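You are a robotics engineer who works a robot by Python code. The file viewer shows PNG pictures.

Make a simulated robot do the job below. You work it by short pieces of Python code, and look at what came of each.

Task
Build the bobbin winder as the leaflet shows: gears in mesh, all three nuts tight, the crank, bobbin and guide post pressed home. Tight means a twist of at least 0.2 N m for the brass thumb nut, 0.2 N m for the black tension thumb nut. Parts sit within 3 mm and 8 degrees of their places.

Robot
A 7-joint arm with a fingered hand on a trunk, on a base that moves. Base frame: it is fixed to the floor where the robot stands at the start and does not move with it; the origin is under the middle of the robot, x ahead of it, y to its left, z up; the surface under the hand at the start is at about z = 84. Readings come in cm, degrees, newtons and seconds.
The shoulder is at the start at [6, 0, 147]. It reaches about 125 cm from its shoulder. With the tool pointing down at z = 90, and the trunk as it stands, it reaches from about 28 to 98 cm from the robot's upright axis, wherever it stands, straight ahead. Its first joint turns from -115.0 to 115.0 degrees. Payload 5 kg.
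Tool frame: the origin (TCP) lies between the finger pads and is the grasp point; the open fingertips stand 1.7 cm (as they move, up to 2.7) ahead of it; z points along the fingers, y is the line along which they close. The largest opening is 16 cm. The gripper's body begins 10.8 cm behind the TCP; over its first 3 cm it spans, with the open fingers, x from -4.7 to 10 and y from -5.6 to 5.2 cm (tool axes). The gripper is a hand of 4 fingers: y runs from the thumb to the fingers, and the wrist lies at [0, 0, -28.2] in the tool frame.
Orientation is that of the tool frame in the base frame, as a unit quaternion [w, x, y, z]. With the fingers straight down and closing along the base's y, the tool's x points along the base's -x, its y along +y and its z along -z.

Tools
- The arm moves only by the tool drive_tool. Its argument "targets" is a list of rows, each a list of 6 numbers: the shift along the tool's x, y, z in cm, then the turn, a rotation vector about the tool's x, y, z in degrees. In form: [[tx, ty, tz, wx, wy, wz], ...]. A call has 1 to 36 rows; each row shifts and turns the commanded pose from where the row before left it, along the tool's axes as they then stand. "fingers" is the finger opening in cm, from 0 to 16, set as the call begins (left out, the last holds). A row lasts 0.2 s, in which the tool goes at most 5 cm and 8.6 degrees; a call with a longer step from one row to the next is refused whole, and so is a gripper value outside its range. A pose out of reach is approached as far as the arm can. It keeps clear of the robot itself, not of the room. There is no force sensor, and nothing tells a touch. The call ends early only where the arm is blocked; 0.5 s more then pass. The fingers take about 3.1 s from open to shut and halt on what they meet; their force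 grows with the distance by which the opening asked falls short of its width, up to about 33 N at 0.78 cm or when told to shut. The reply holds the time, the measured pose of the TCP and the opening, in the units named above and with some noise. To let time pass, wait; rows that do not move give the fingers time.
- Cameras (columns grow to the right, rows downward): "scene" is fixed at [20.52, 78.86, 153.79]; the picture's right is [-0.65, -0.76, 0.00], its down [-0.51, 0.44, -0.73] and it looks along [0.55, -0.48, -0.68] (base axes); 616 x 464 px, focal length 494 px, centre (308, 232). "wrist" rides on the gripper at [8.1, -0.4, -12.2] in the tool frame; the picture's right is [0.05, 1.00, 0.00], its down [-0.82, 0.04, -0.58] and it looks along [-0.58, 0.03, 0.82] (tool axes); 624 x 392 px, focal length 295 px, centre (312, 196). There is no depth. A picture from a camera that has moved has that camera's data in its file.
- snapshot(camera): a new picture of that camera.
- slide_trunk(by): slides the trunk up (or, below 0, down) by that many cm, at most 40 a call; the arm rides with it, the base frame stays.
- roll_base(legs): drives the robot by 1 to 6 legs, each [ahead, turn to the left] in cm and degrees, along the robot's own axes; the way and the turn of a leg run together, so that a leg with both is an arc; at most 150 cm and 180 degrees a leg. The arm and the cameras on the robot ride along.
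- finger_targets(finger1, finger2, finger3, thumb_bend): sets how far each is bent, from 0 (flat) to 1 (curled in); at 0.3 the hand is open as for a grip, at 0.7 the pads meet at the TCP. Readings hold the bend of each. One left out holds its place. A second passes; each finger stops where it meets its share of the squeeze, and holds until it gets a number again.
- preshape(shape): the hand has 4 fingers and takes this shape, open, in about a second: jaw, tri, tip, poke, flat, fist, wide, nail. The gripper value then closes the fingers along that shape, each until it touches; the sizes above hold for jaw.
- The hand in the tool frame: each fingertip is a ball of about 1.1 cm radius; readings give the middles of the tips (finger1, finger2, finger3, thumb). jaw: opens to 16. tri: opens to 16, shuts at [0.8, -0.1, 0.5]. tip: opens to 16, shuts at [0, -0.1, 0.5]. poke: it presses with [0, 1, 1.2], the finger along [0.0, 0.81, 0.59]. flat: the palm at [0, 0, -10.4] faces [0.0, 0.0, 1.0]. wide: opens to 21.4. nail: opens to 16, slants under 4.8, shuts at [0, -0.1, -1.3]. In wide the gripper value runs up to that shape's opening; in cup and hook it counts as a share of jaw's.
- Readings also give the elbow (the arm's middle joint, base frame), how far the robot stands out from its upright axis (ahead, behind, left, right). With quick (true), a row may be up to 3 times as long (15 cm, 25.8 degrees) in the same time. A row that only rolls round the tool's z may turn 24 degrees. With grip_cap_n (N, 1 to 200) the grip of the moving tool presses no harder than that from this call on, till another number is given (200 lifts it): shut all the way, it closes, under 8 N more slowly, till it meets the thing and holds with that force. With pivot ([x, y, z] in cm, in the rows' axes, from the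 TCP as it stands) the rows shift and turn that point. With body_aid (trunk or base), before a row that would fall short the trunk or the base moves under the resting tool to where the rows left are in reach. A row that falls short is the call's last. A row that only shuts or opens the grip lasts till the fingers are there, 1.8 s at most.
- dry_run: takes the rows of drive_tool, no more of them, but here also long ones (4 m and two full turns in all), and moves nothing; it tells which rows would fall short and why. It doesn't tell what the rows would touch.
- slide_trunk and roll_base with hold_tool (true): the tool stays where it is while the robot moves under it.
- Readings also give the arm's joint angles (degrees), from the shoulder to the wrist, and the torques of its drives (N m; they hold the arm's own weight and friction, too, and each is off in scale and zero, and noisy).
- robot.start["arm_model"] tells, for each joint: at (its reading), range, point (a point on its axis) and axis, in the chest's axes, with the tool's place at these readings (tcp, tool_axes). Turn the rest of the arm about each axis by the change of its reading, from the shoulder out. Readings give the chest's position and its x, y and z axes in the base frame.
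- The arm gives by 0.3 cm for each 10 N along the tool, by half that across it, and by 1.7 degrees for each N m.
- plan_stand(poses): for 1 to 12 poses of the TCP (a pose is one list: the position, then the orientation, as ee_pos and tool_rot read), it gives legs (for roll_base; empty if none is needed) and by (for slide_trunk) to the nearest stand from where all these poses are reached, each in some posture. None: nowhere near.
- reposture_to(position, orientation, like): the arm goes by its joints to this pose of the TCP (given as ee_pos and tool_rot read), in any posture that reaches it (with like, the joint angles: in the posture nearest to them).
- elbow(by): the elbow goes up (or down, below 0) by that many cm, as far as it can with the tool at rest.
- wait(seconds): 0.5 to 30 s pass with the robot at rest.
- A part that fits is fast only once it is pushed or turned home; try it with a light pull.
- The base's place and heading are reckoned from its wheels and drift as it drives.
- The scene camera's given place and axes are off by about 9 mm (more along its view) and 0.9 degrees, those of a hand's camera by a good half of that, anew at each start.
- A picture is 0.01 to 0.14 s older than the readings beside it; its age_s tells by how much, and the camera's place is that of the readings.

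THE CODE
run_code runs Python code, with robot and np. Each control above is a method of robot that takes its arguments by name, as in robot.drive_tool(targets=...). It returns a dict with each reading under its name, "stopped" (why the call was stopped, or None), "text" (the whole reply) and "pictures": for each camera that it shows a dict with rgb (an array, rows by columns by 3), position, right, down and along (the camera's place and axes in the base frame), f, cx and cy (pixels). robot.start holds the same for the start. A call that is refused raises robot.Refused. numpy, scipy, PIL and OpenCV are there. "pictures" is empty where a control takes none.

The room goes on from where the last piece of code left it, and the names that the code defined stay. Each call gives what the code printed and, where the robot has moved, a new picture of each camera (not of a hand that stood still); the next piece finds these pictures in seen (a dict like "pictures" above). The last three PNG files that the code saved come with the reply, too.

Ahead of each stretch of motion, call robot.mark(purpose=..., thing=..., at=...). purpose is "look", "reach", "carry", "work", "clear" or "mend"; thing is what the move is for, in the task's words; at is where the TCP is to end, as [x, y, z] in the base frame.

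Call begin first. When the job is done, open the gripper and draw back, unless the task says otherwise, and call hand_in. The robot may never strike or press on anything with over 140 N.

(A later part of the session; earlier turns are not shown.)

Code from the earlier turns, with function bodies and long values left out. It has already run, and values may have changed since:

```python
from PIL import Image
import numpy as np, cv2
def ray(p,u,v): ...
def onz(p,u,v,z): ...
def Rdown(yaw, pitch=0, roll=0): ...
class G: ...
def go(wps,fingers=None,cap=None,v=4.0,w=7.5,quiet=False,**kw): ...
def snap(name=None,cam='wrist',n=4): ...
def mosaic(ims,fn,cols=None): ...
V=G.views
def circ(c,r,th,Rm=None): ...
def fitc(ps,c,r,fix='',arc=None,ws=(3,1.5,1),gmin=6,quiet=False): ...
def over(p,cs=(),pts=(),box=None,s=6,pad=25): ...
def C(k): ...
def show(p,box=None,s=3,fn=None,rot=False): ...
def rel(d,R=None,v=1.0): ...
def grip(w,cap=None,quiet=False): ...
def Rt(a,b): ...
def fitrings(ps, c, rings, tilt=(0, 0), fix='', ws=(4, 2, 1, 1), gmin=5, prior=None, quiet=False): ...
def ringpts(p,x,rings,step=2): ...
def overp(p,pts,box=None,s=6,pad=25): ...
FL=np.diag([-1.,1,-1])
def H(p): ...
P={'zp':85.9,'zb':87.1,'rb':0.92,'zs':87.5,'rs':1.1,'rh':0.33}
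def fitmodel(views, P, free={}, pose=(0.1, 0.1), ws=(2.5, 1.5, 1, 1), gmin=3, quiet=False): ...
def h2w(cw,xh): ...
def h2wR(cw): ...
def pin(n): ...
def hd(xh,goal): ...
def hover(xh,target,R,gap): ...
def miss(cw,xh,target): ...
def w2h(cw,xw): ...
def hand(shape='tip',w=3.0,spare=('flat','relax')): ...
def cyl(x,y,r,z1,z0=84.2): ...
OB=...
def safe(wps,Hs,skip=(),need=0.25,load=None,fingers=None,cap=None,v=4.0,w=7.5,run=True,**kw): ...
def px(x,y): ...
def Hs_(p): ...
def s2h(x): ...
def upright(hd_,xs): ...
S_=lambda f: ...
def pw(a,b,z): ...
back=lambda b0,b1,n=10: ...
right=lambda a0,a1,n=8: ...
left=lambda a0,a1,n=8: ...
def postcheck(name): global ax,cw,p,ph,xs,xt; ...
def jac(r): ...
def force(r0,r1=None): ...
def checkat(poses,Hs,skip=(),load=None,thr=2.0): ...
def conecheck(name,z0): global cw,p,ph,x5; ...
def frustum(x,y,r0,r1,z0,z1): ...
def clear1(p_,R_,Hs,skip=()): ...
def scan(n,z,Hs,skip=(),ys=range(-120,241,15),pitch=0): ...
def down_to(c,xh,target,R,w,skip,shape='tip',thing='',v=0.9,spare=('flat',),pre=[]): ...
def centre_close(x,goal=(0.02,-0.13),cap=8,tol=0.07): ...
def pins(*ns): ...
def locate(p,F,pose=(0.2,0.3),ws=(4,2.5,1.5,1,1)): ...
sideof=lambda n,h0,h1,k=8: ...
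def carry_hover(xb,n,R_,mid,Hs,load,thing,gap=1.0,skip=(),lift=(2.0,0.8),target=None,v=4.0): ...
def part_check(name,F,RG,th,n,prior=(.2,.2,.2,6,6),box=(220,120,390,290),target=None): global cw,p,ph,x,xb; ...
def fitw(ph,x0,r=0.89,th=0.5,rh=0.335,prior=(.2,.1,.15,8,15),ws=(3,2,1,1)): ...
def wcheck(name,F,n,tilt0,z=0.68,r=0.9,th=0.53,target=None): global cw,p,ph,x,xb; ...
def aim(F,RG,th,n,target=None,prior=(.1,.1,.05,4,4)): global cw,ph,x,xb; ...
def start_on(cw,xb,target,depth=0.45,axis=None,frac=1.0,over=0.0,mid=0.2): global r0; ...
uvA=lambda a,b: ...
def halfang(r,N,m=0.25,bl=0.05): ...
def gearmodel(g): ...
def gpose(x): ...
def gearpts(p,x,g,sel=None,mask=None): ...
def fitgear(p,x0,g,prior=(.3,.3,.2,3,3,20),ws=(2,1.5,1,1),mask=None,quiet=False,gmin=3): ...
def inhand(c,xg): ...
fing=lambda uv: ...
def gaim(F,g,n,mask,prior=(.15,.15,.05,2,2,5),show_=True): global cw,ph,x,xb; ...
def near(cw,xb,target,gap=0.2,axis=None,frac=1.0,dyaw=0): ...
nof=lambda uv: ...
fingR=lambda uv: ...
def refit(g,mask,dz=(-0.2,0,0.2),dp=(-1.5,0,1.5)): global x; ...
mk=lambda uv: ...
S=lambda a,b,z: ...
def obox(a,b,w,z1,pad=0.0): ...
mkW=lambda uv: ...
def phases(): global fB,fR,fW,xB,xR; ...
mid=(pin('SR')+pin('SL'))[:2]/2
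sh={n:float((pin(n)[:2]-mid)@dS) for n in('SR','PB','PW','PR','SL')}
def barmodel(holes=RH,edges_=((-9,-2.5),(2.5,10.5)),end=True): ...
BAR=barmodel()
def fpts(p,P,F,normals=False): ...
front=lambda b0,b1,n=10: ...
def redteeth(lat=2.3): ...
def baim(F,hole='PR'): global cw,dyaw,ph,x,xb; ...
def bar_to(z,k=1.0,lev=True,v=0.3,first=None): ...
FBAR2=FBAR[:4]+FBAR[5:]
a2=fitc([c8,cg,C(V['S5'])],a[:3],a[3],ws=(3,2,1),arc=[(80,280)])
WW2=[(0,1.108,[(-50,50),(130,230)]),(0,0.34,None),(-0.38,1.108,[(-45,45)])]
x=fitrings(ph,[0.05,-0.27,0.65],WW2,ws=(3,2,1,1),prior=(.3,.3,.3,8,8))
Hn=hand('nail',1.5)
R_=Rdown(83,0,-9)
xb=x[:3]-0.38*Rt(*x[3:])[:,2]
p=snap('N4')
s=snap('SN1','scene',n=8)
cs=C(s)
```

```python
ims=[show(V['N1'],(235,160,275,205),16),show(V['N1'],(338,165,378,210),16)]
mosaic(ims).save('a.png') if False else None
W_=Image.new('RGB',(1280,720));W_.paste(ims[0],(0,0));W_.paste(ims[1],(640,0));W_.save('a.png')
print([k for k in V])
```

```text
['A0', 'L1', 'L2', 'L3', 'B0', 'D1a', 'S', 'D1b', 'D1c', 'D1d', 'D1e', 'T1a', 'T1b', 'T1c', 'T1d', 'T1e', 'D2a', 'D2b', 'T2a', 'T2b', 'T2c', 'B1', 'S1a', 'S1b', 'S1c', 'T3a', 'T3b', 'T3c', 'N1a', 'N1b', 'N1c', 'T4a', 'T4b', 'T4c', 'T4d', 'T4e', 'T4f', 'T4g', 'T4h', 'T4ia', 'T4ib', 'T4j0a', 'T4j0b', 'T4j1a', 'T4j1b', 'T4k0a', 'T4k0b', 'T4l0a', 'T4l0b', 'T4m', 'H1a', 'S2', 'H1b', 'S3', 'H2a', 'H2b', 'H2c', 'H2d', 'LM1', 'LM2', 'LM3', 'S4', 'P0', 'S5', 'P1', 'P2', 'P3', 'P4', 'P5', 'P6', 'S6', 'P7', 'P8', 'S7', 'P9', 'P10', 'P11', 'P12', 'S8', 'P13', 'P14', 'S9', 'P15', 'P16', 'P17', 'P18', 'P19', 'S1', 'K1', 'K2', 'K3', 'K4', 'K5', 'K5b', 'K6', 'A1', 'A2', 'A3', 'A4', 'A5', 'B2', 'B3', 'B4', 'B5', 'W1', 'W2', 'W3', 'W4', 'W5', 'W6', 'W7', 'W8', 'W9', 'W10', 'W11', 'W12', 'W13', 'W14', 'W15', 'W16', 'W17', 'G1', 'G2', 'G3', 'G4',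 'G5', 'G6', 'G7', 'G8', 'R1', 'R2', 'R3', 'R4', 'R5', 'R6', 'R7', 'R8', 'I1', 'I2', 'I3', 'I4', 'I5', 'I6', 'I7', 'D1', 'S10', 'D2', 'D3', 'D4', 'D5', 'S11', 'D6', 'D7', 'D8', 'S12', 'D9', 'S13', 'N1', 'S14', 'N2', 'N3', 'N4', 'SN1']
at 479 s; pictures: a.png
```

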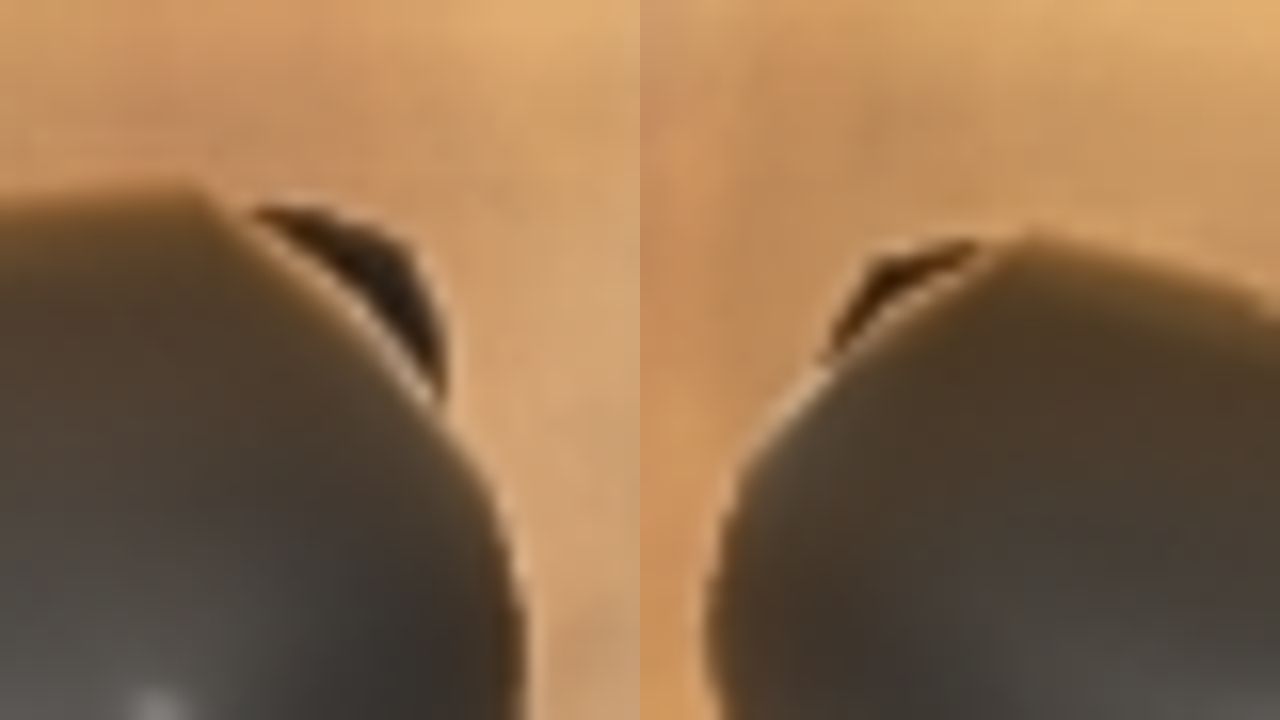

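```python
ph=H('N1')
def onx(p,u,v,x):
    d=ray(p,u,v);o=np.array(p['position']);return o+d*(x-o[0])/d[0]
for uv in [(253.75,172.8),(260.6,175.3),(262.8,181.9),(352.7,181.4),(358,180.1),(349.6,187)]:
    print(uv,[onx(ph,*uv,xx)[1:].round(2).tolist() for xx in (0,-0.25,-0.5)])
ims=[]
for k in ['W2','W3','W4','W9','W10','W14','W15']:
    r=V[k]['read'];print(k,r['grip_width'],r['fingertips'][1],r['fingertips'][3],np.round(r['ee_pos'],1))
    ims.append(show(V[k],(260,160,345,225),5))
W_=Image.new('RGB',(425*4,325*2))
for i,im in enumerate(ims):W_.paste(im,(425*(i%4),325*(i//4)))
W_.save('a.png')
```

```text
(253.75, 172.8) [[-2.74, -1.09], [-2.66, -0.68], [-2.58, -0.28]]
(260.6, 175.3) [[-2.36, -0.88], [-2.29, -0.48], [-2.23, -0.08]]
(262.8, 181.9) [[-2.17, -0.29], [-2.11, 0.09], [-2.05, 0.48]]
(352.7, 181.4) [[2.31, -0.76], [2.23, -0.37], [2.15, 0.03]]
(358, 180.1) [[2.6, -0.91], [2.51, -0.51], [2.42, -0.11]]
(349.6, 187) [[2.1, -0.23], [2.02, 0.15], [1.95, 0.53]]
W2 3.11 [0.0, 2.45, -1.17] [-0.03, -2.75, -1.45] [53.4 61.  84.8]
W3 1.1 [-0.03, 1.42, -1.19] [-0.09, -1.96, -1.34] [53.3 61.  85. ]
W4 1.02 [-0.06, 1.29, -1.29] [-0.09, -1.96, -1.34] [100.1  55.   89.7]
W9 2.78 [0.01, 2.5, -1.04] [0.0, -2.65, -1.3] [54.4 51.5 84.8]
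W10 1.13 [-0.02, 1.39, -1.16] [0.03, -2.01, -1.46] [54.4 51.4 84.7]
W14 2.73 [-0.05, 2.34, -1.12] [0.04, -2.7, -1.4] [53.9 56.5 84.8]
W15 0.95 [-0.06, 1.44, -1.26] [-0.09, -2.02, -1.36] [53.7 56.4 85. ]
at 479 s; pictures: a.png
```

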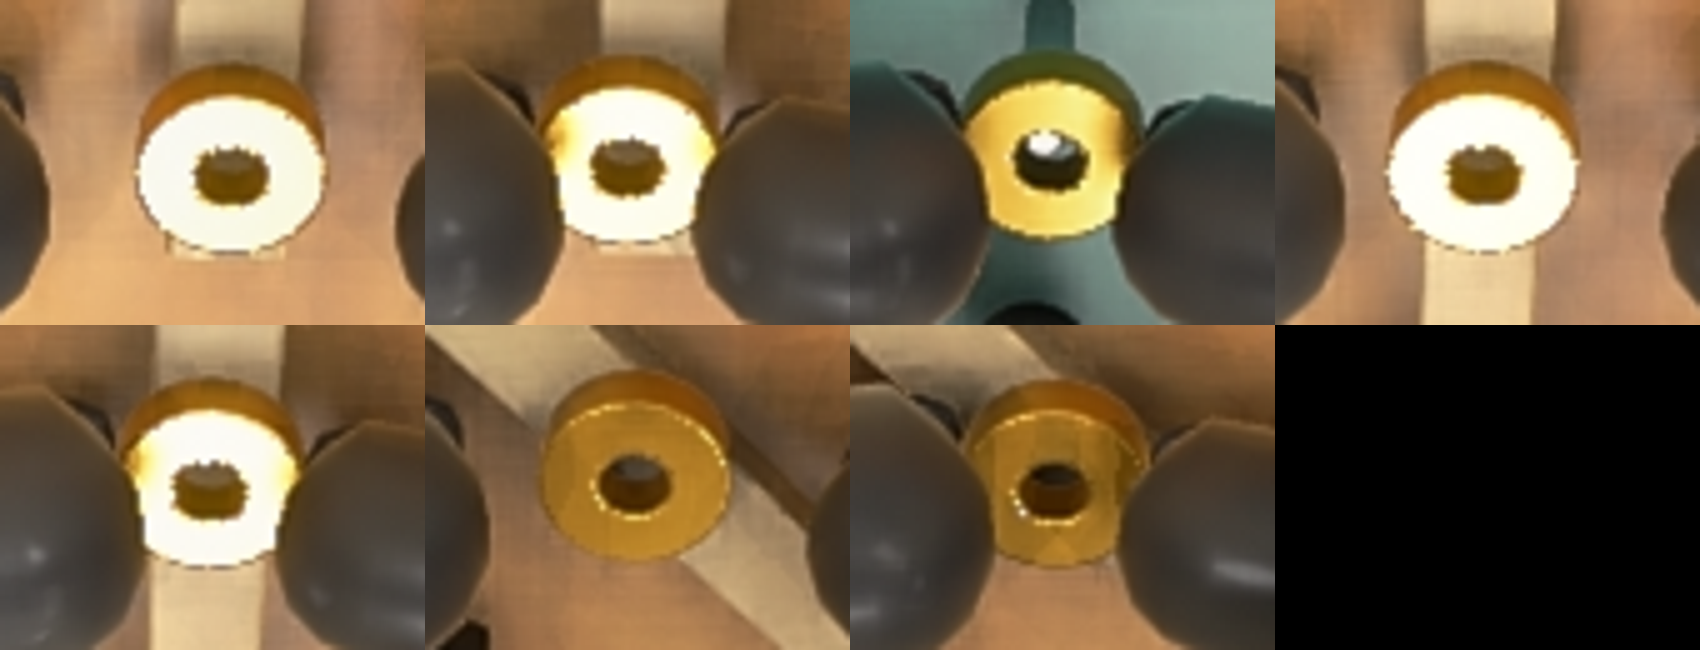

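```python
OB['w4']=cyl(57.6,41.6,1.11,84.55)
R_=Rdown(97);t3=np.array([55.3,46.22,85.2])
h=t3+[0,0,1.9]-R_@FL@np.array([0,-0.27,0])-np.array([-0.22,0.05,0.12])
robot.mark(purpose='mend',thing='white washer',at=h.round(1).tolist())
safe([(G.p+[-5,0,1.6],G.R,3),(np.array([60,45.8,91.0]),R_,4),(h+[0,0,1.0],R_,3),(h,R_,1.2)],hand('nail',3.2),fingers=3.2,need=0.2)
p=snap('N5');c=C(p);ph=H(p)
xh0=w2h(c,t3);b=fitc(ph,xh0,1.108,fix='z',ws=(4,2,1,1));a=fitc(ph,b[:3],0.34,fix='z',ws=(2,1));print(h2w(c,b[:3]))
b4=fitc(c,[57.6,41.6,84.53],1.108,fix='r',ws=(6,4,2,1,1))
over(c,[np.r_[h2w(c,b[:3]),b[3]],b4],s=6,pad=30).save('a.png')
```

```text
clear: cone/pinch 0.9@0, table/spare 1.3@15, SR/pinch 1.3@1, post2/pinch 1.6@0 of 16
t 482.1 tcp [55.25 46.24 87.1 ] dev [-0.    0.11  0.12] rot [ 0.03 -0.08 -0.44] ee-dev [-0.05  0.08 -0.09] grip 3.03 
c [0.087, -0.058, -1.902] r 1.112 med 0.12 n 72
c [0.094, -0.06, -1.902] r 0.339 med 0.07 n 72
[55.3  46.34 85.2 ]
c [57.729, 41.589, 84.47] r 1.108 med 0.09 n 72
at 482 s; pictures: scene, wrist, a.png
```

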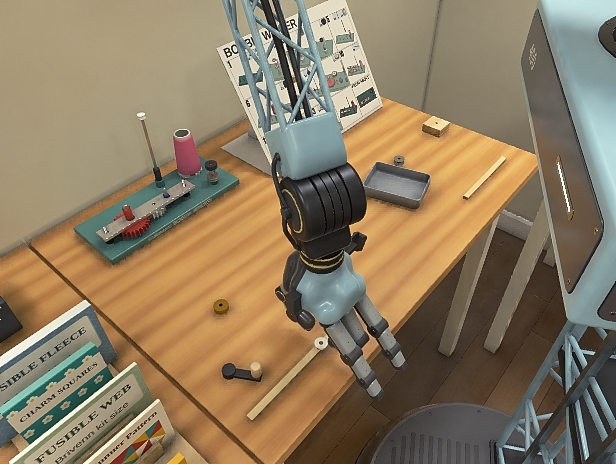

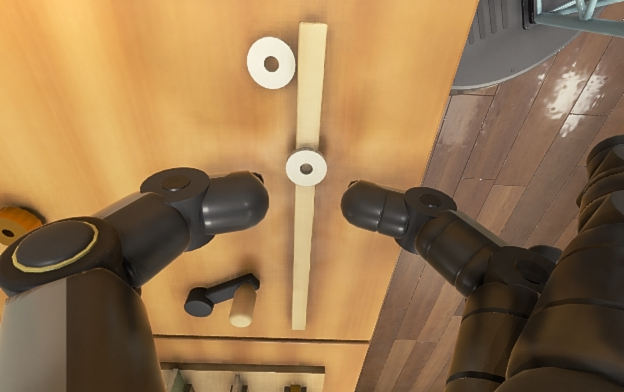

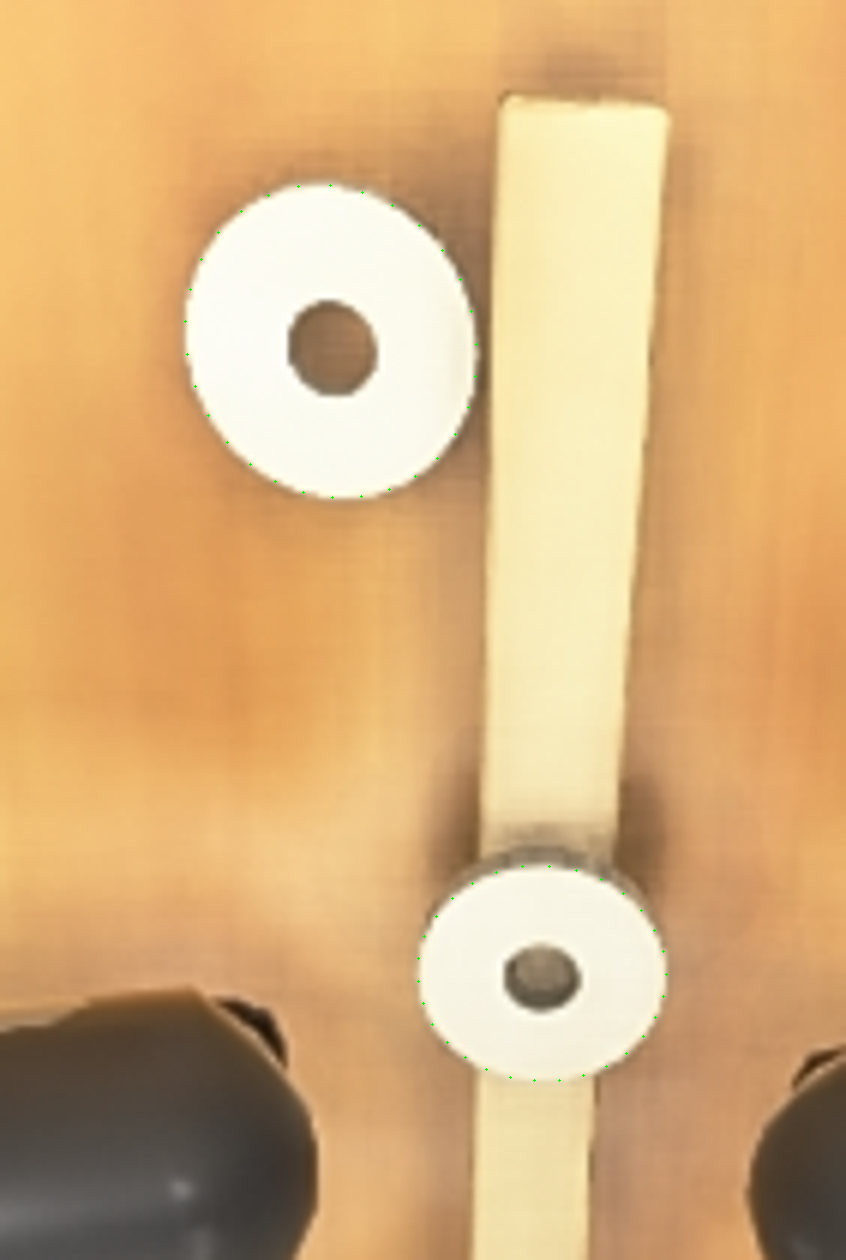

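```python
t3=h2w(c,b[:3])
down_to(c,[0,-0.27,0.30],t3,G.R,3.2,('w3','rail'),shape='nail',thing='white washer')
p=snap('N6');ph=H(p)
b=fitc(ph,[0,-0.27,0.35],1.108,fix='r',ws=(3,2,1,1));print(h2w(C(p),b[:3]))
over(ph,[b],s=10,pad=30).save('a.png')
```

```text
clear: table/pinch 0.6@5, table/spare 1.0@5 of 6
t 483.6 tcp [54.86 46.44 84.97] dev [-0.18  0.24  0.2 ] rot [ 0.09 -0.02 -0.42] ee-dev [-0.16  0.18  0.19] grip 3.03 
c [-0.091, -0.396, 0.186] r 1.108 med 0.11 n 72
[55.26 46.39 85.16]
at 484 s; pictures: scene, wrist, a.png
```

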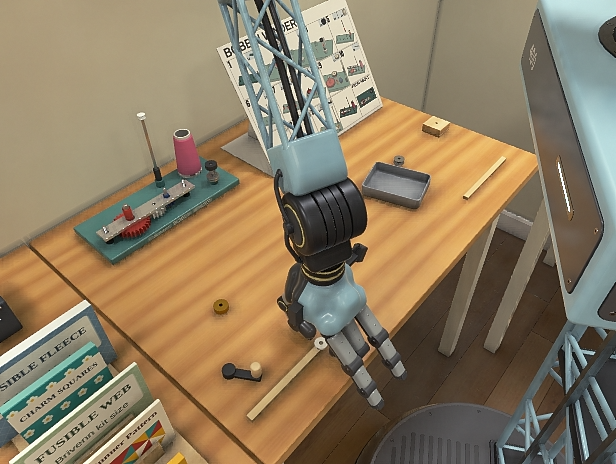

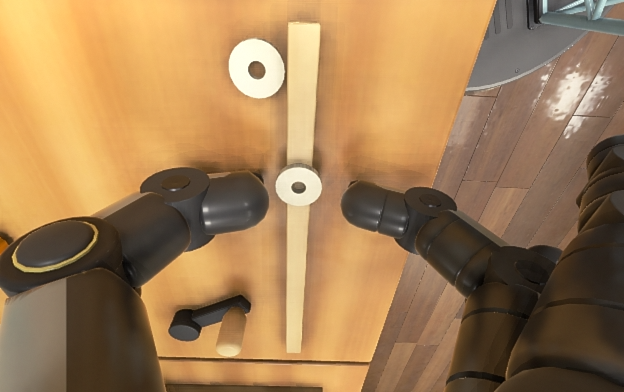

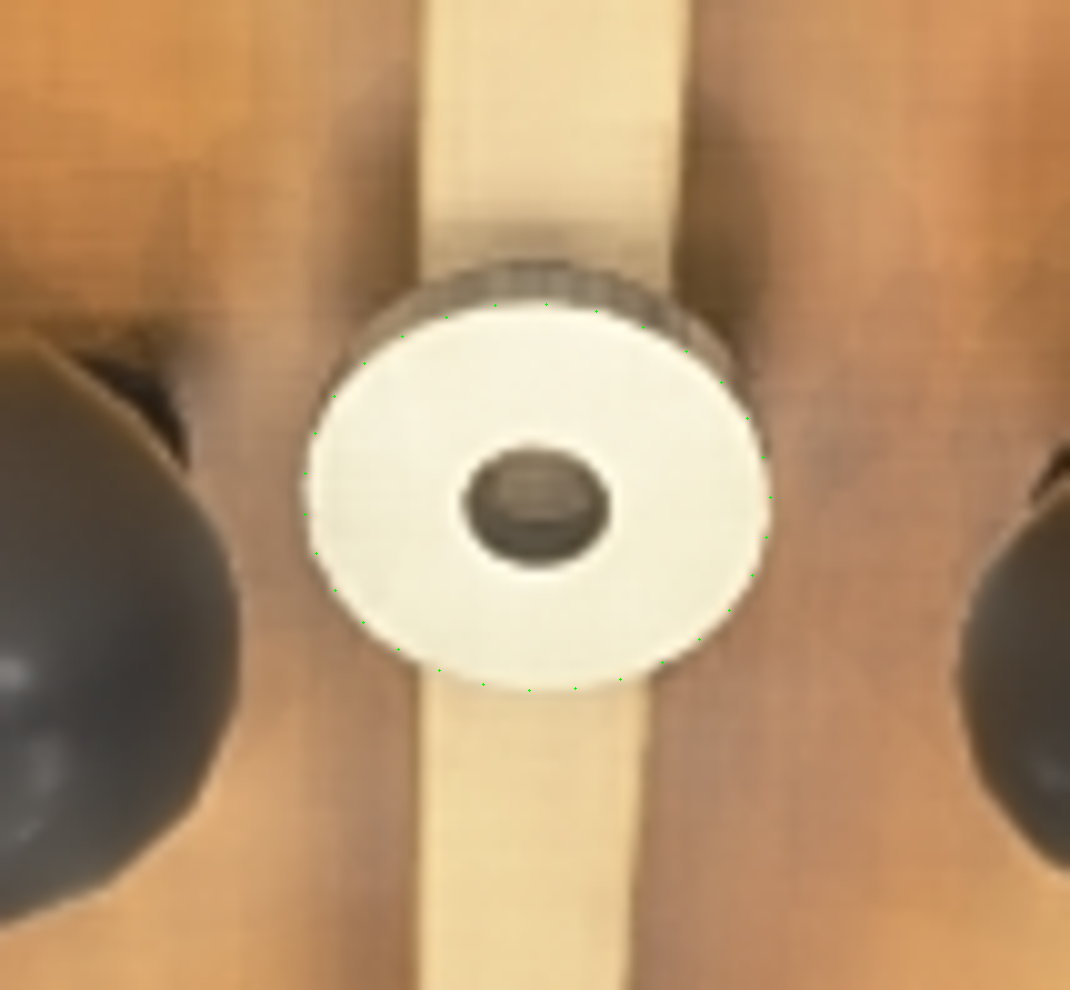

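```python
d=hd([b[0],b[1],b[2]],[0,-0.30,0.37]);print(d)
go([rel(d,v=np.linalg.norm(d)/2.9)])
p=snap('N7');ph=H(p);b=fitc(ph,[0,-0.3,0.37],1.108,fix='r',ws=(3,2,1,1))
if abs(b[2]-0.38)<0.1:
    grip(0,5)
    p=snap('N8');ph=H(p)
    x=fitrings(ph,b[:3],WW2,ws=(3,2,1,1),prior=(.3,.3,.3,8,8))
    overp(ph,ringpts(ph,x,WW2,1),s=10,pad=30).save('a.png')
```

```text
[ 0.11 -0.08 -0.18]
t 484.7 tcp [54.94 46.28 84.96] dev [-0.2   0.16  0.37] rot [ 0.1  -0.05 -0.42] ee-dev [-0.14  0.34  0.23] grip 3.03 
c [-0.004, -0.319, 0.29] r 1.108 med 0.08 n 72
t 486.4 tcp [55.03 46.43 84.79] dev [-0.11  0.3   0.2 ] rot [ 0.19  0.08 -0.44] ee-dev [-0.21  0.44  0.27] grip 1.23 
tips [-0.05, 1.56, -1.09] [0.07, -2.22, -1.39]
c [1.046, -0.277, -1.289] tilt [0.2, -26.0] med 0.49 n 102
at 486 s; pictures: scene, wrist, a.png
```

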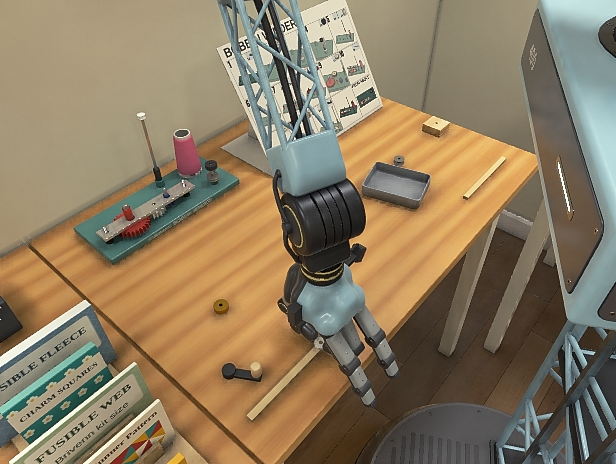

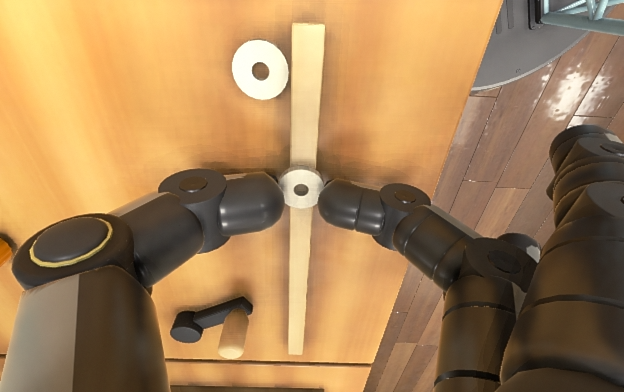

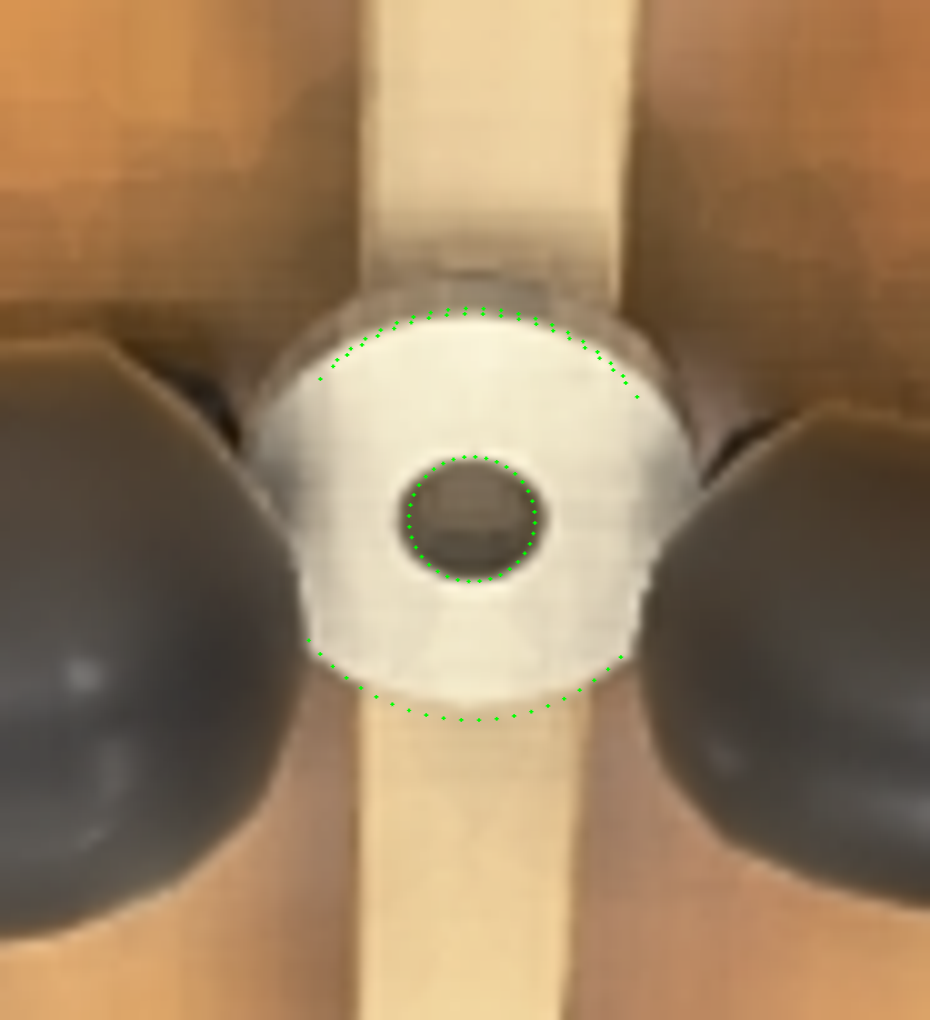

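```python
WW3=[(0,1.108,[(-60,60),(135,225)]),(0,0.34,None)]
x=fitrings(ph,[0,-0.27,0.33],WW3,ws=(2,1,1),prior=(.3,.3,.3,8,8))
OB.pop('w3',None)
robot.mark(purpose='carry',thing='white washer',at=[101.5,41.8,90.5])
r=go([rel([0.1,0,2.4],v=0.8)])
p=snap('N9');ph=H(p)
x=fitrings(ph,x[:3],WW3,tilt=x[3:],ws=(3,2,1,1),prior=(.3,.3,.3,8,8))
overp(ph,ringpts(ph,x,WW3,1),s=10,pad=30).save('a.png');print(r['fingertips'])
```

```text
c [-0.165, -0.275, 0.487] tilt [-0.9, 1.0] med 0.11 n 85
t 488.0 tcp [55.3  46.29 87.35] dev [0.06 0.17 0.36] rot [ 0.08  0.01 -0.39] ee-dev [-0.05  0.41  0.25] grip 1.23 
c [-0.236, -0.268, 0.584] tilt [-0.6, 1.5] med 0.18 n 85
[[3.06, 10.16, 0.11], [-0.05, 1.56, -1.09], [-2.97, 10.1, 0.27], [0.07, -2.22, -1.39]]
at 488 s; pictures: scene, wrist, a.png
```

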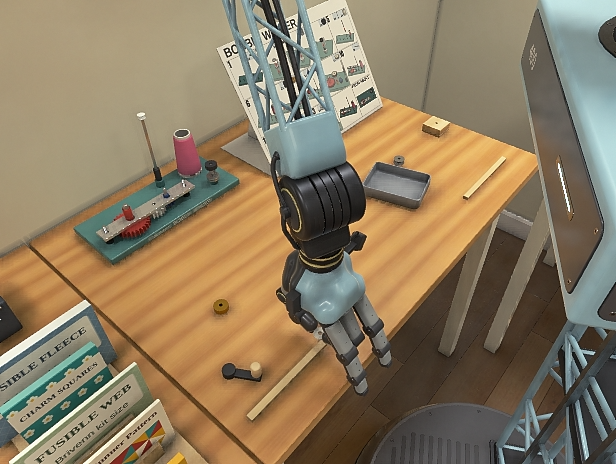

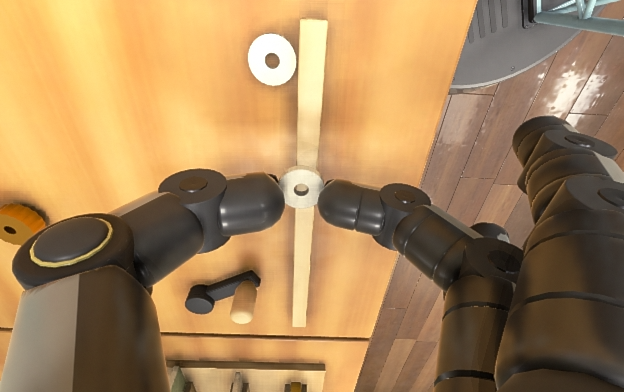

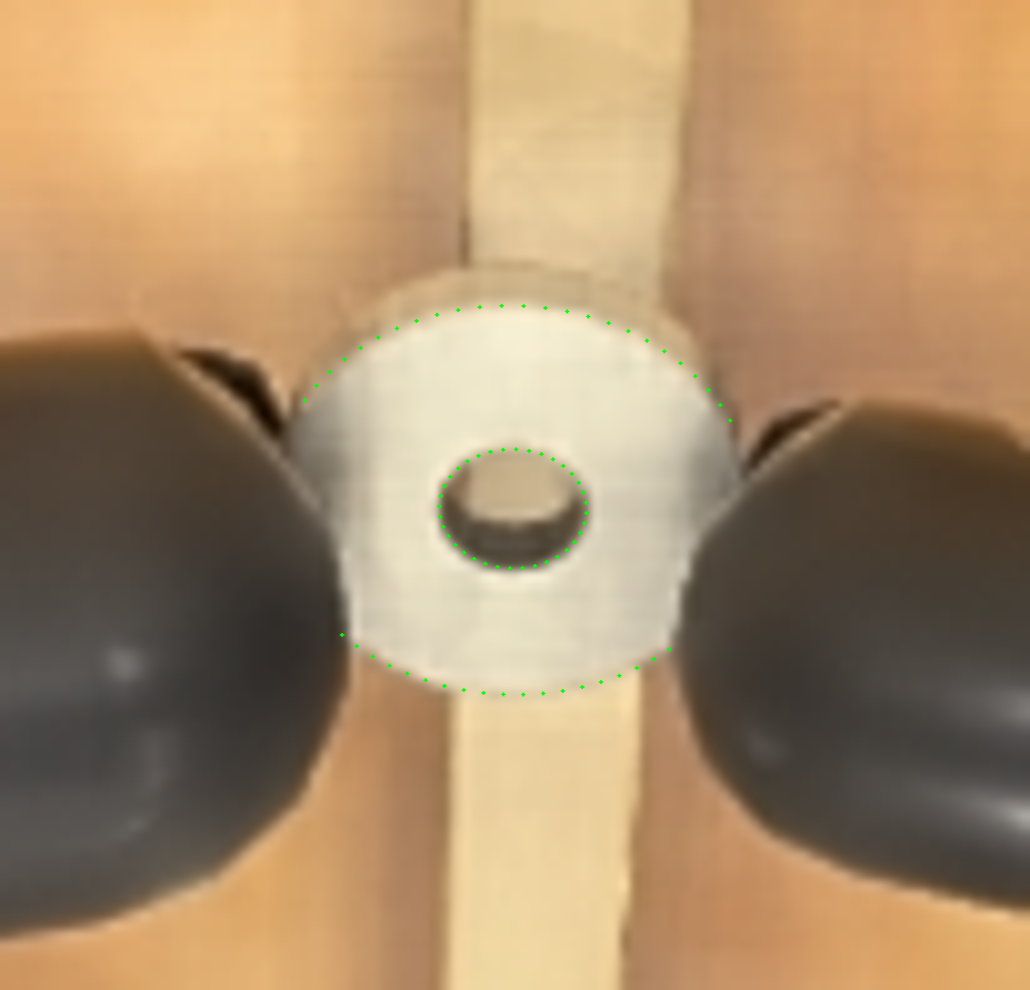

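```python
zz=[]
for k in ('N6','N7','N8'):
    zz.append(fitc(H(k),w2h(C(k),b4[:3]),1.108,fix='r',ws=(4,2,1,1)))
z8=0.29+zz[2][2]-zz[1][2];print('z8',z8, 0.186+zz[2][2]-zz[0][2])
x=fitrings(ph,[-0.1,-0.27,0.40],WW3,tilt=(0,0),fix='z',ws=(2,1,1),prior=(.3,.3,.3,8,8))
for ro in (0,-3,-5):
    print(ro,' | '.join('%d %.1f %.1f %s'%((y,clear1(np.r_[pin('SR')[:2]-[0.27,0],90.6],Rdown(y,0,ro),Hn,('SR',))[0])+clear1(np.r_[pin('SR')[:2]-[0.27,0],88.7],Rdown(y,0,ro),hand('nail',2.0),('SR',('bar','pinch')))) for y in range(78,92,2)))
```

```text
c [-5.073, -2.271, -0.597] r 1.108 med 0.10 n 72
c [-4.994, -2.192, -0.486] r 1.108 med 0.08 n 72
c [-5.072, -2.106, -0.457] r 1.108 med 0.09 n 72
z8 0.3191626181009327 0.32622917317269196
c [-0.11, -0.267, 0.4] tilt [-0.4, -0.2] med 0.20 n 85
0 78 0.1 0.1 eyelet/body | 80 0.2 0.2 eyelet/body | 82 0.2 0.2 eyelet/body | 84 0.3 0.3 eyelet/body | 86 0.4 0.4 eyelet/body | 88 0.4 0.4 post2/pinch | 90 0.1 0.1 post2/pinch
-3 78 0.6 0.3 cone/pinch | 80 0.8 0.5 cone/pinch | 82 0.9 0.7 cone/pinch | 84 0.9 0.9 post2/pinch | 86 0.7 0.6 post2/pinch | 88 0.4 0.4 post2/pinch | 90 0.2 0.2 post2/pinch
-5 78 0.7 0.4 cone/pinch | 80 0.9 0.6 cone/pinch | 82 1.1 0.8 cone/pinch | 84 0.9 0.9 post2/pinch | 86 0.7 0.7 post2/pinch | 88 0.5 0.5 post2/pinch | 90 0.3 0.2 post2/pinch
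at 488 s; pictures: none, as the robot has not moved
```

```python
x=fitrings(ph,[-0.06,-0.27,0.33],WW3,tilt=(0,0),fix='z',ws=(2,1,1),prior=(.3,.3,.3,8,8))
R_=Rdown(83,0,-3);xb=x[:3]-[0,0,0.38]
h=hover(xb,pin('SR'),R_,0.6)
robot.mark(purpose='carry',thing='white washer',at=h.round(1).tolist())
safe([(np.array([62,45.7,92.0]),Rdown(95),3.5),(h+[-5,0,2.0],R_,4),(h,R_,1.5)],Hn,skip=('table','SR'),load=[(0,-0.3,-0.15,1.1)])
p=snap('N10');show(p,(160,40,470,330),4,'a.png')
```

```text
c [-0.062, -0.266, 0.33] tilt [-0.4, -0.9] med 0.21 n 85
clear: eyelet/body 0.8@16, cone/pinch 0.8@16, bar/load 1.2@16, post2/pinch 1.2@16, post2/body 1.3@16, rail/load 1.3@0, eyelet/pinch 1.7@16, spR/load 1.7@16 of 17
t 491.7 tcp [101.68  41.75  90.57] dev [-0.1  -0.22 -0.05] rot [-0.08  0.03 -0.12] ee-dev [-0.02  0.01  0.03] grip 1.23
at 492 s; pictures: scene, wrist, a.png
```

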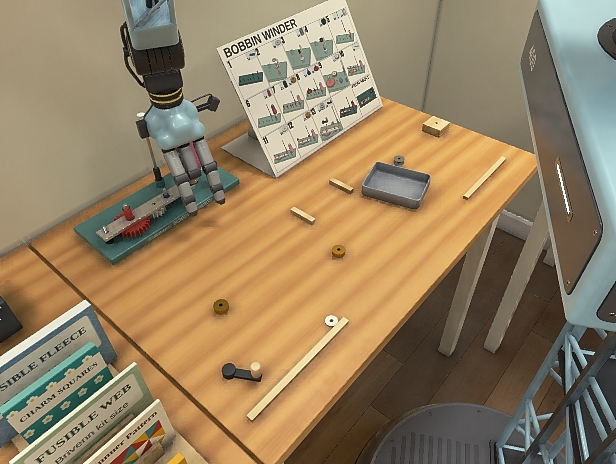

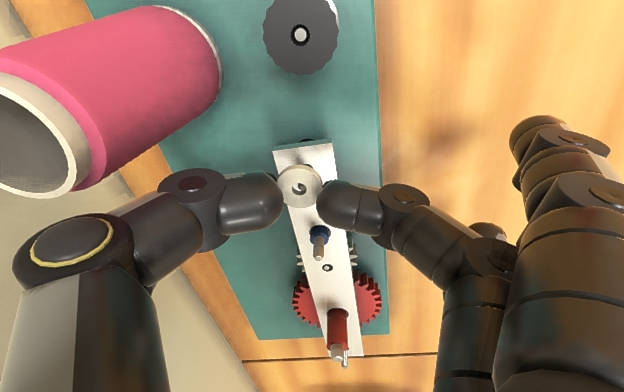

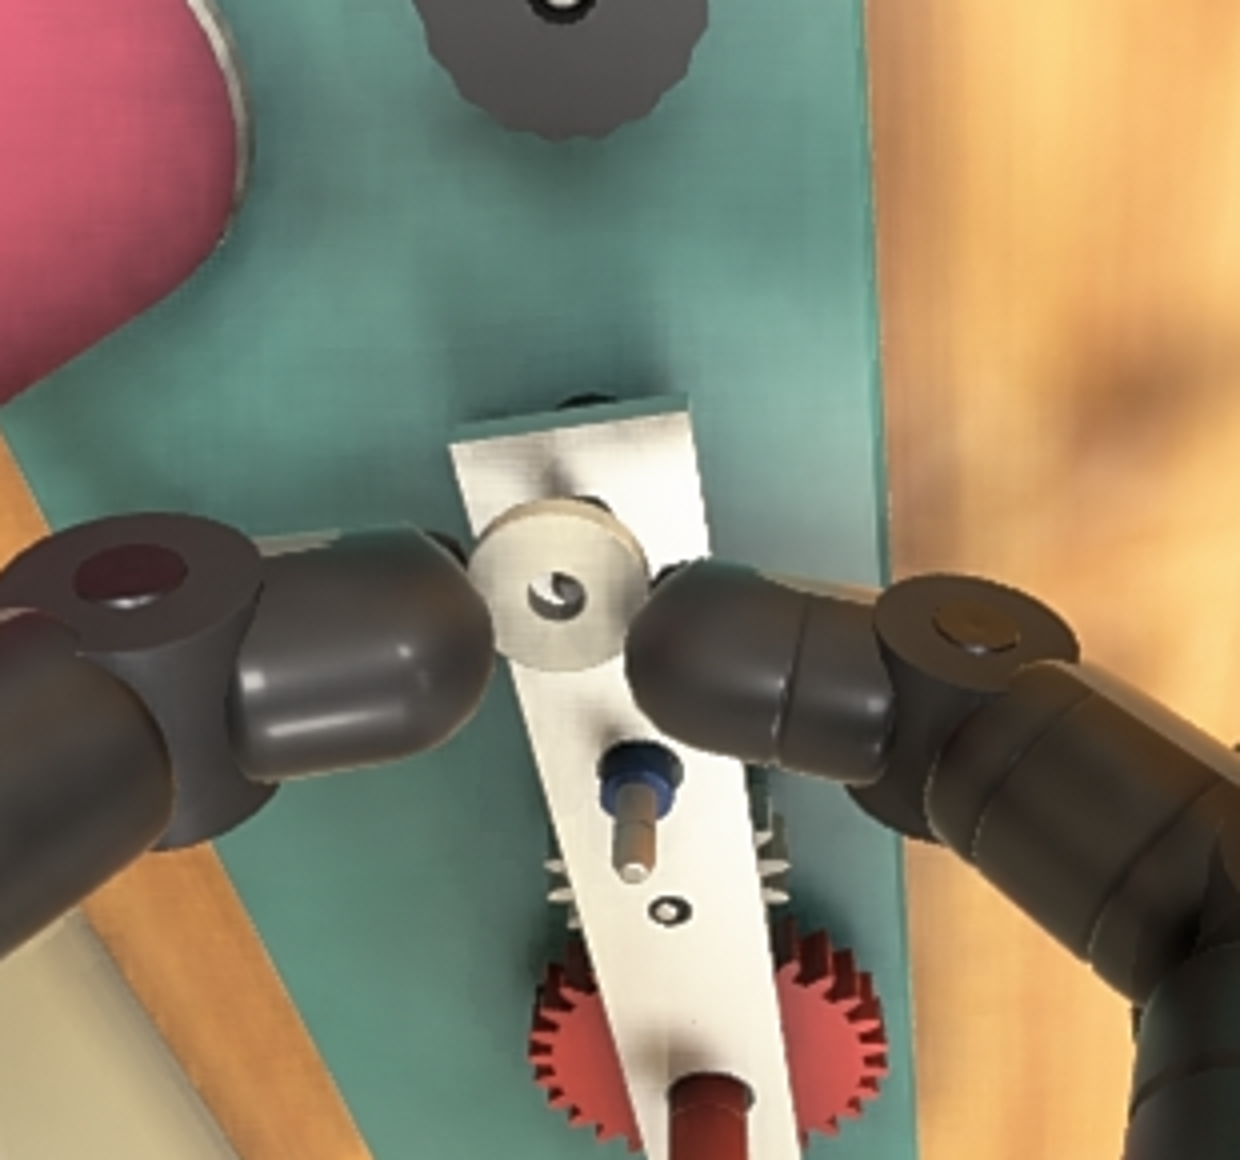

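```python
print(mid,sh);print({k:(v if k!='M' else (v[0].round(2)[::6].tolist())) for k,v in BAR.items()})
print(pw(0,0,0),pw(1,0,0),pw(0,1,0))
print(FBAR2[1:])
```

```text
[100.9   51.59] {'SR': 9.42395354830071, 'PB': 4.76554554365034, 'PW': 1.4560521945101579, 'PR': -4.108730949509966, 'SL': -9.423953548300704}
{'M': [[-3.22, 0.0, 0.0], [-4.73, 0.63, 0.0], [-4.11, -0.88, 0.0], [1.72, 0.27, 0.0], [1.08, 0.0, 0.0], [1.72, -0.27, 0.0], [4.77, 0.68, 0.0], [4.29, -0.48, 0.0], [9.79, 0.0, 0.0], [9.17, 0.26, 0.0], [9.42, -0.36, 0.0], [-8.3, 1.61, 0.0], [-6.2, 1.61, 0.0], [-4.1, 1.61, 0.0], [2.5, 1.61, 0.0], [4.6, 1.61, 0.0], [6.7, 1.61, 0.0], [8.8, 1.61, 0.0], [10.83, -1.3, 0.0]], 'rings': []}
[101.94  42.22   0.  ] [102.94  42.33   0.  ] [101.83  43.22   0.  ]
[('line', <function <lambda>.<locals>.<lambda> at 0x7fa5b4e8a7a0>, <function <lambda>.<locals>.<lambda> at 0x7fa5b4e8b740>, 10), ('line', <function <lambda>.<locals>.<lambda> at 0x7fa5b4e8bec0>, <function <lambda>.<locals>.<lambda> at 0x7fa5b4e8a980>, 10), ('line', <function <lambda>.<locals>.<lambda> at 0x7fa5b1a1b100>, <function <lambda>.<locals>.<lambda> at 0x7fa5b1a4eac0>, 8), ('ring', ('Tx', 'Ty'), 'zn', 'rnh', None, 24)]
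at 492 s; pictures: none, as the robot has not moved
```

```python
P.update(zbar=88.5,aBk=1.61,aFr=-1.61,aBk2=1.61,aFr2=-1.61,bEr=-1.41,bEl=20.26,hRx=P['SRx'],hRy=P['SRy'],hBx=P['PBx'],hBy=P['PBy'],hWx=P['PWx'],hWy=P['PWy'])
ip=lambda P,k,b:P[k]+(P[k+'2']-P[k])*b/18.85
bback=lambda b0,b1,n=8:('line',lambda P:pw(ip(P,'aBk',b0),b0,P['zbar']),lambda P:pw(ip(P,'aBk',b1),b1,P['zbar']),n)
bfront=lambda b0,b1,n=8:('line',lambda P:pw(ip(P,'aFr',b0),b0,P['zbar']),lambda P:pw(ip(P,'aFr',b1),b1,P['zbar']),n)
bendR=lambda a0=-1.4,a1=1.4,n=10:('line',lambda P:pw(a0,P['bEr'],P['zbar']),lambda P:pw(a1,P['bEr'],P['zbar']),n)
bendL=lambda a0=-1.4,a1=1.4,n=10:('line',lambda P:pw(a0,P['bEl'],P['zbar']),lambda P:pw(a1,P['bEl'],P['zbar']),n)
Tn=('ring',('Tx','Ty'),'zn','rnh',None,24)
Bt=('ring',('PBx','PBy'),'zBt','rBt',[(100,260)],24)
Bs=('side',('PBx','PBy'),89.2,90.1,0.3,5)
FSR=[Tn,Bt,Bs,bendR(),bback(-1.3,-0.5,5),bfront(-1.3,0.5,6),bback(4,18,14),bfront(5,18,14),front(-8,0,10),front(9,20,8),left(-3,8),back(10,20),('ring',('hBx','hBy'),'zbar',0.68,[(-80,80)],24),('ring',('hWx','hWy'),'zbar',0.37,None,24)]
F4=FSR+[('ring',('hRx','hRy'),'zbar',0.36,[(-90,90)],24),('side',('SRx','SRy'),88.7,89.2,0.295,4)]
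Q,(c4,cw)=fitmodel([(C('N4'),F4),(C(p),FSR)],P,free={k:0.1 for k in('zbar','aBk','aFr','aBk2','aFr2','bEr','hRx','hRy','hBx','hBy','hWx','hWy')},pose=(0.2,0.3),ws=(4,2.5,1.5,1,1))
overp(cw,fpts(cw,Q,FSR),box=(200,0,420,380),s=4).save('a.png');overp(c4,fpts(c4,Q,F4),box=(240,130,380,290),s=8).save('b.png')
```

```text
{'zbar': (np.float64(88.407), np.float64(0.043)), 'aBk': (np.float64(1.53), np.float64(0.016)), 'aFr': (np.float64(-1.672), np.float64(0.008)), 'aBk2': (np.float64(1.588), np.float64(0.021)), 'aFr2': (np.float64(-1.651), np.float64(0.014)), 'bEr': (np.float64(-1.484), np.float64(0.02)), 'hRx': (np.float64(101.883), np.float64(0.012)), 'hRy': (np.float64(42.112), np.float64(0.025)), 'hBx': (np.float64(101.377), np.float64(0.01)), 'hBy': (np.float64(46.771), np.float64(0.037)), 'hWx': (np.float64(101.021), np.float64(0.009)), 'hWy': (np.float64(50.068), np.float64(0.05))}
view [0.093, -0.111, -0.144, 0.174, 0.005, 0.006] sd [0.02, 0.01, 0.02, 0.06, 0.09, 0.03]
view [0.02, 0.087, -0.1, 0.212, 0.063, -0.168] sd [0.02, 0.01, 0.03, 0.07, 0.09, 0.03]
at 492 s; pictures: a.png, b.png
```

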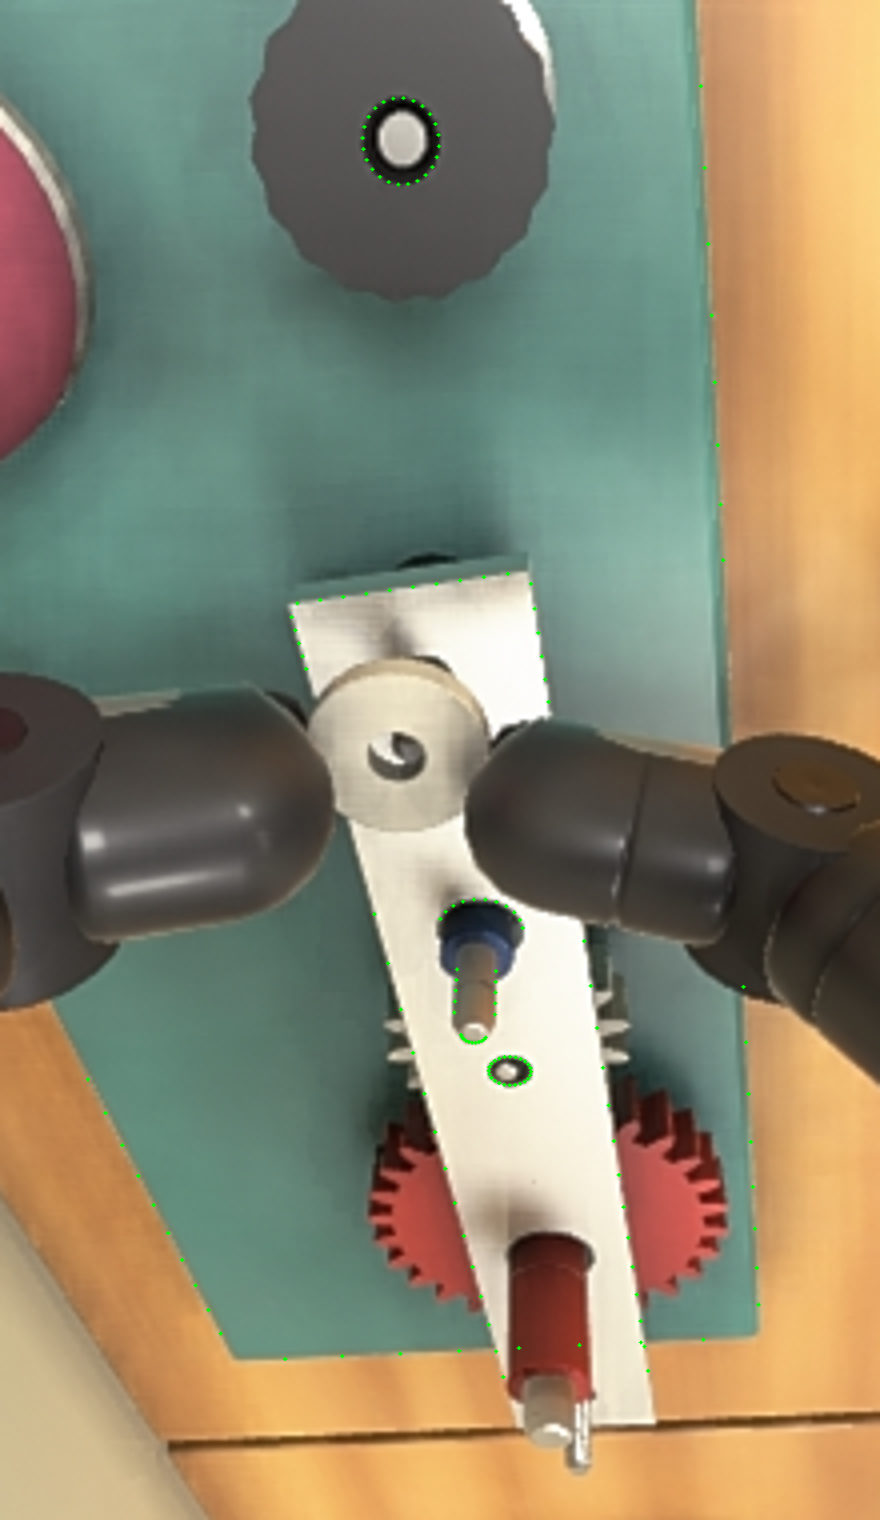

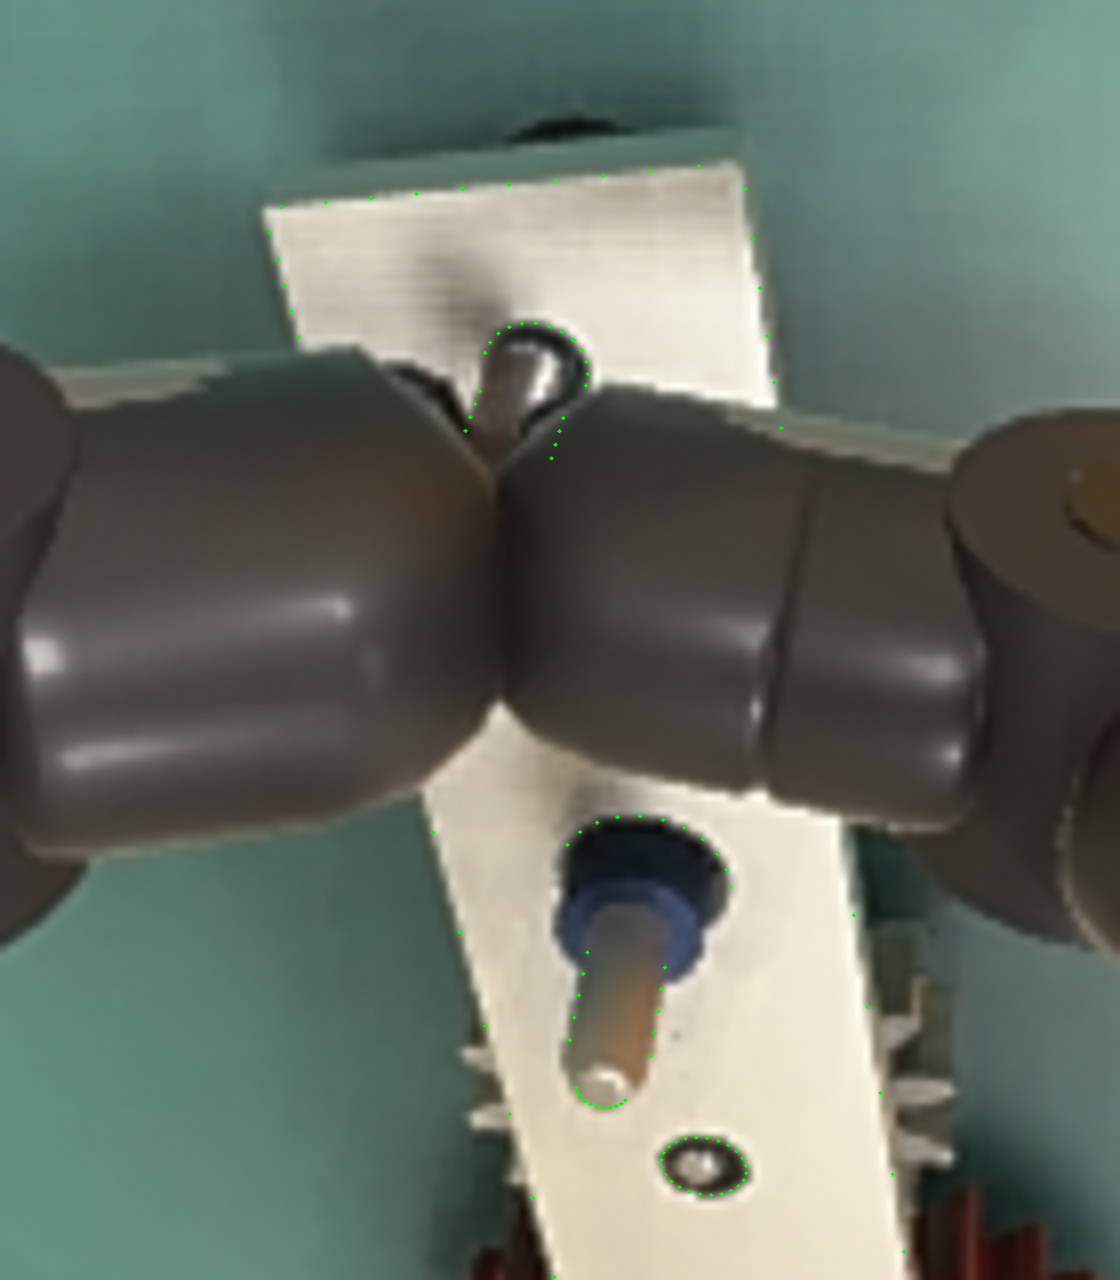

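```python
P.update(Q);ph=H(p)
x=fitrings(ph,x[:3],[(0,1.108,[(-60,60),(135,225)])],tilt=x[3:],fix='z',ws=(2,1,1),prior=(.1,.1,.3,4,4))
xb=x[:3]-0.38*Rt(*x[3:])[:,2];miss(cw,xb,pin('SR'));print(h2wR(cw)@Rt(*x[3:])[:,2])
tip=circ(pin('SR'),0.21,np.radians(np.arange(0,360,20)))
overp(cw,np.r_[tip,[h2w(cw,q) for q in circ(xb,0.34,np.radians(np.arange(0,360,12)))],[h2w(cw,q) for q in circ(x[:3],0.34,np.radians(np.arange(0,360,12)))]],s=30,pad=10).save('a.png')
```

```text
c [-0.101, -0.363, 0.33] tilt [2.9, -1.3] med 0.14 n 49
gap 0.38 miss at meeting [ 0.15 -0.23] pdev [-0.07 -0.1  -0.13]
[-0.   -0.02  1.  ]
at 492 s; pictures: a.png
```

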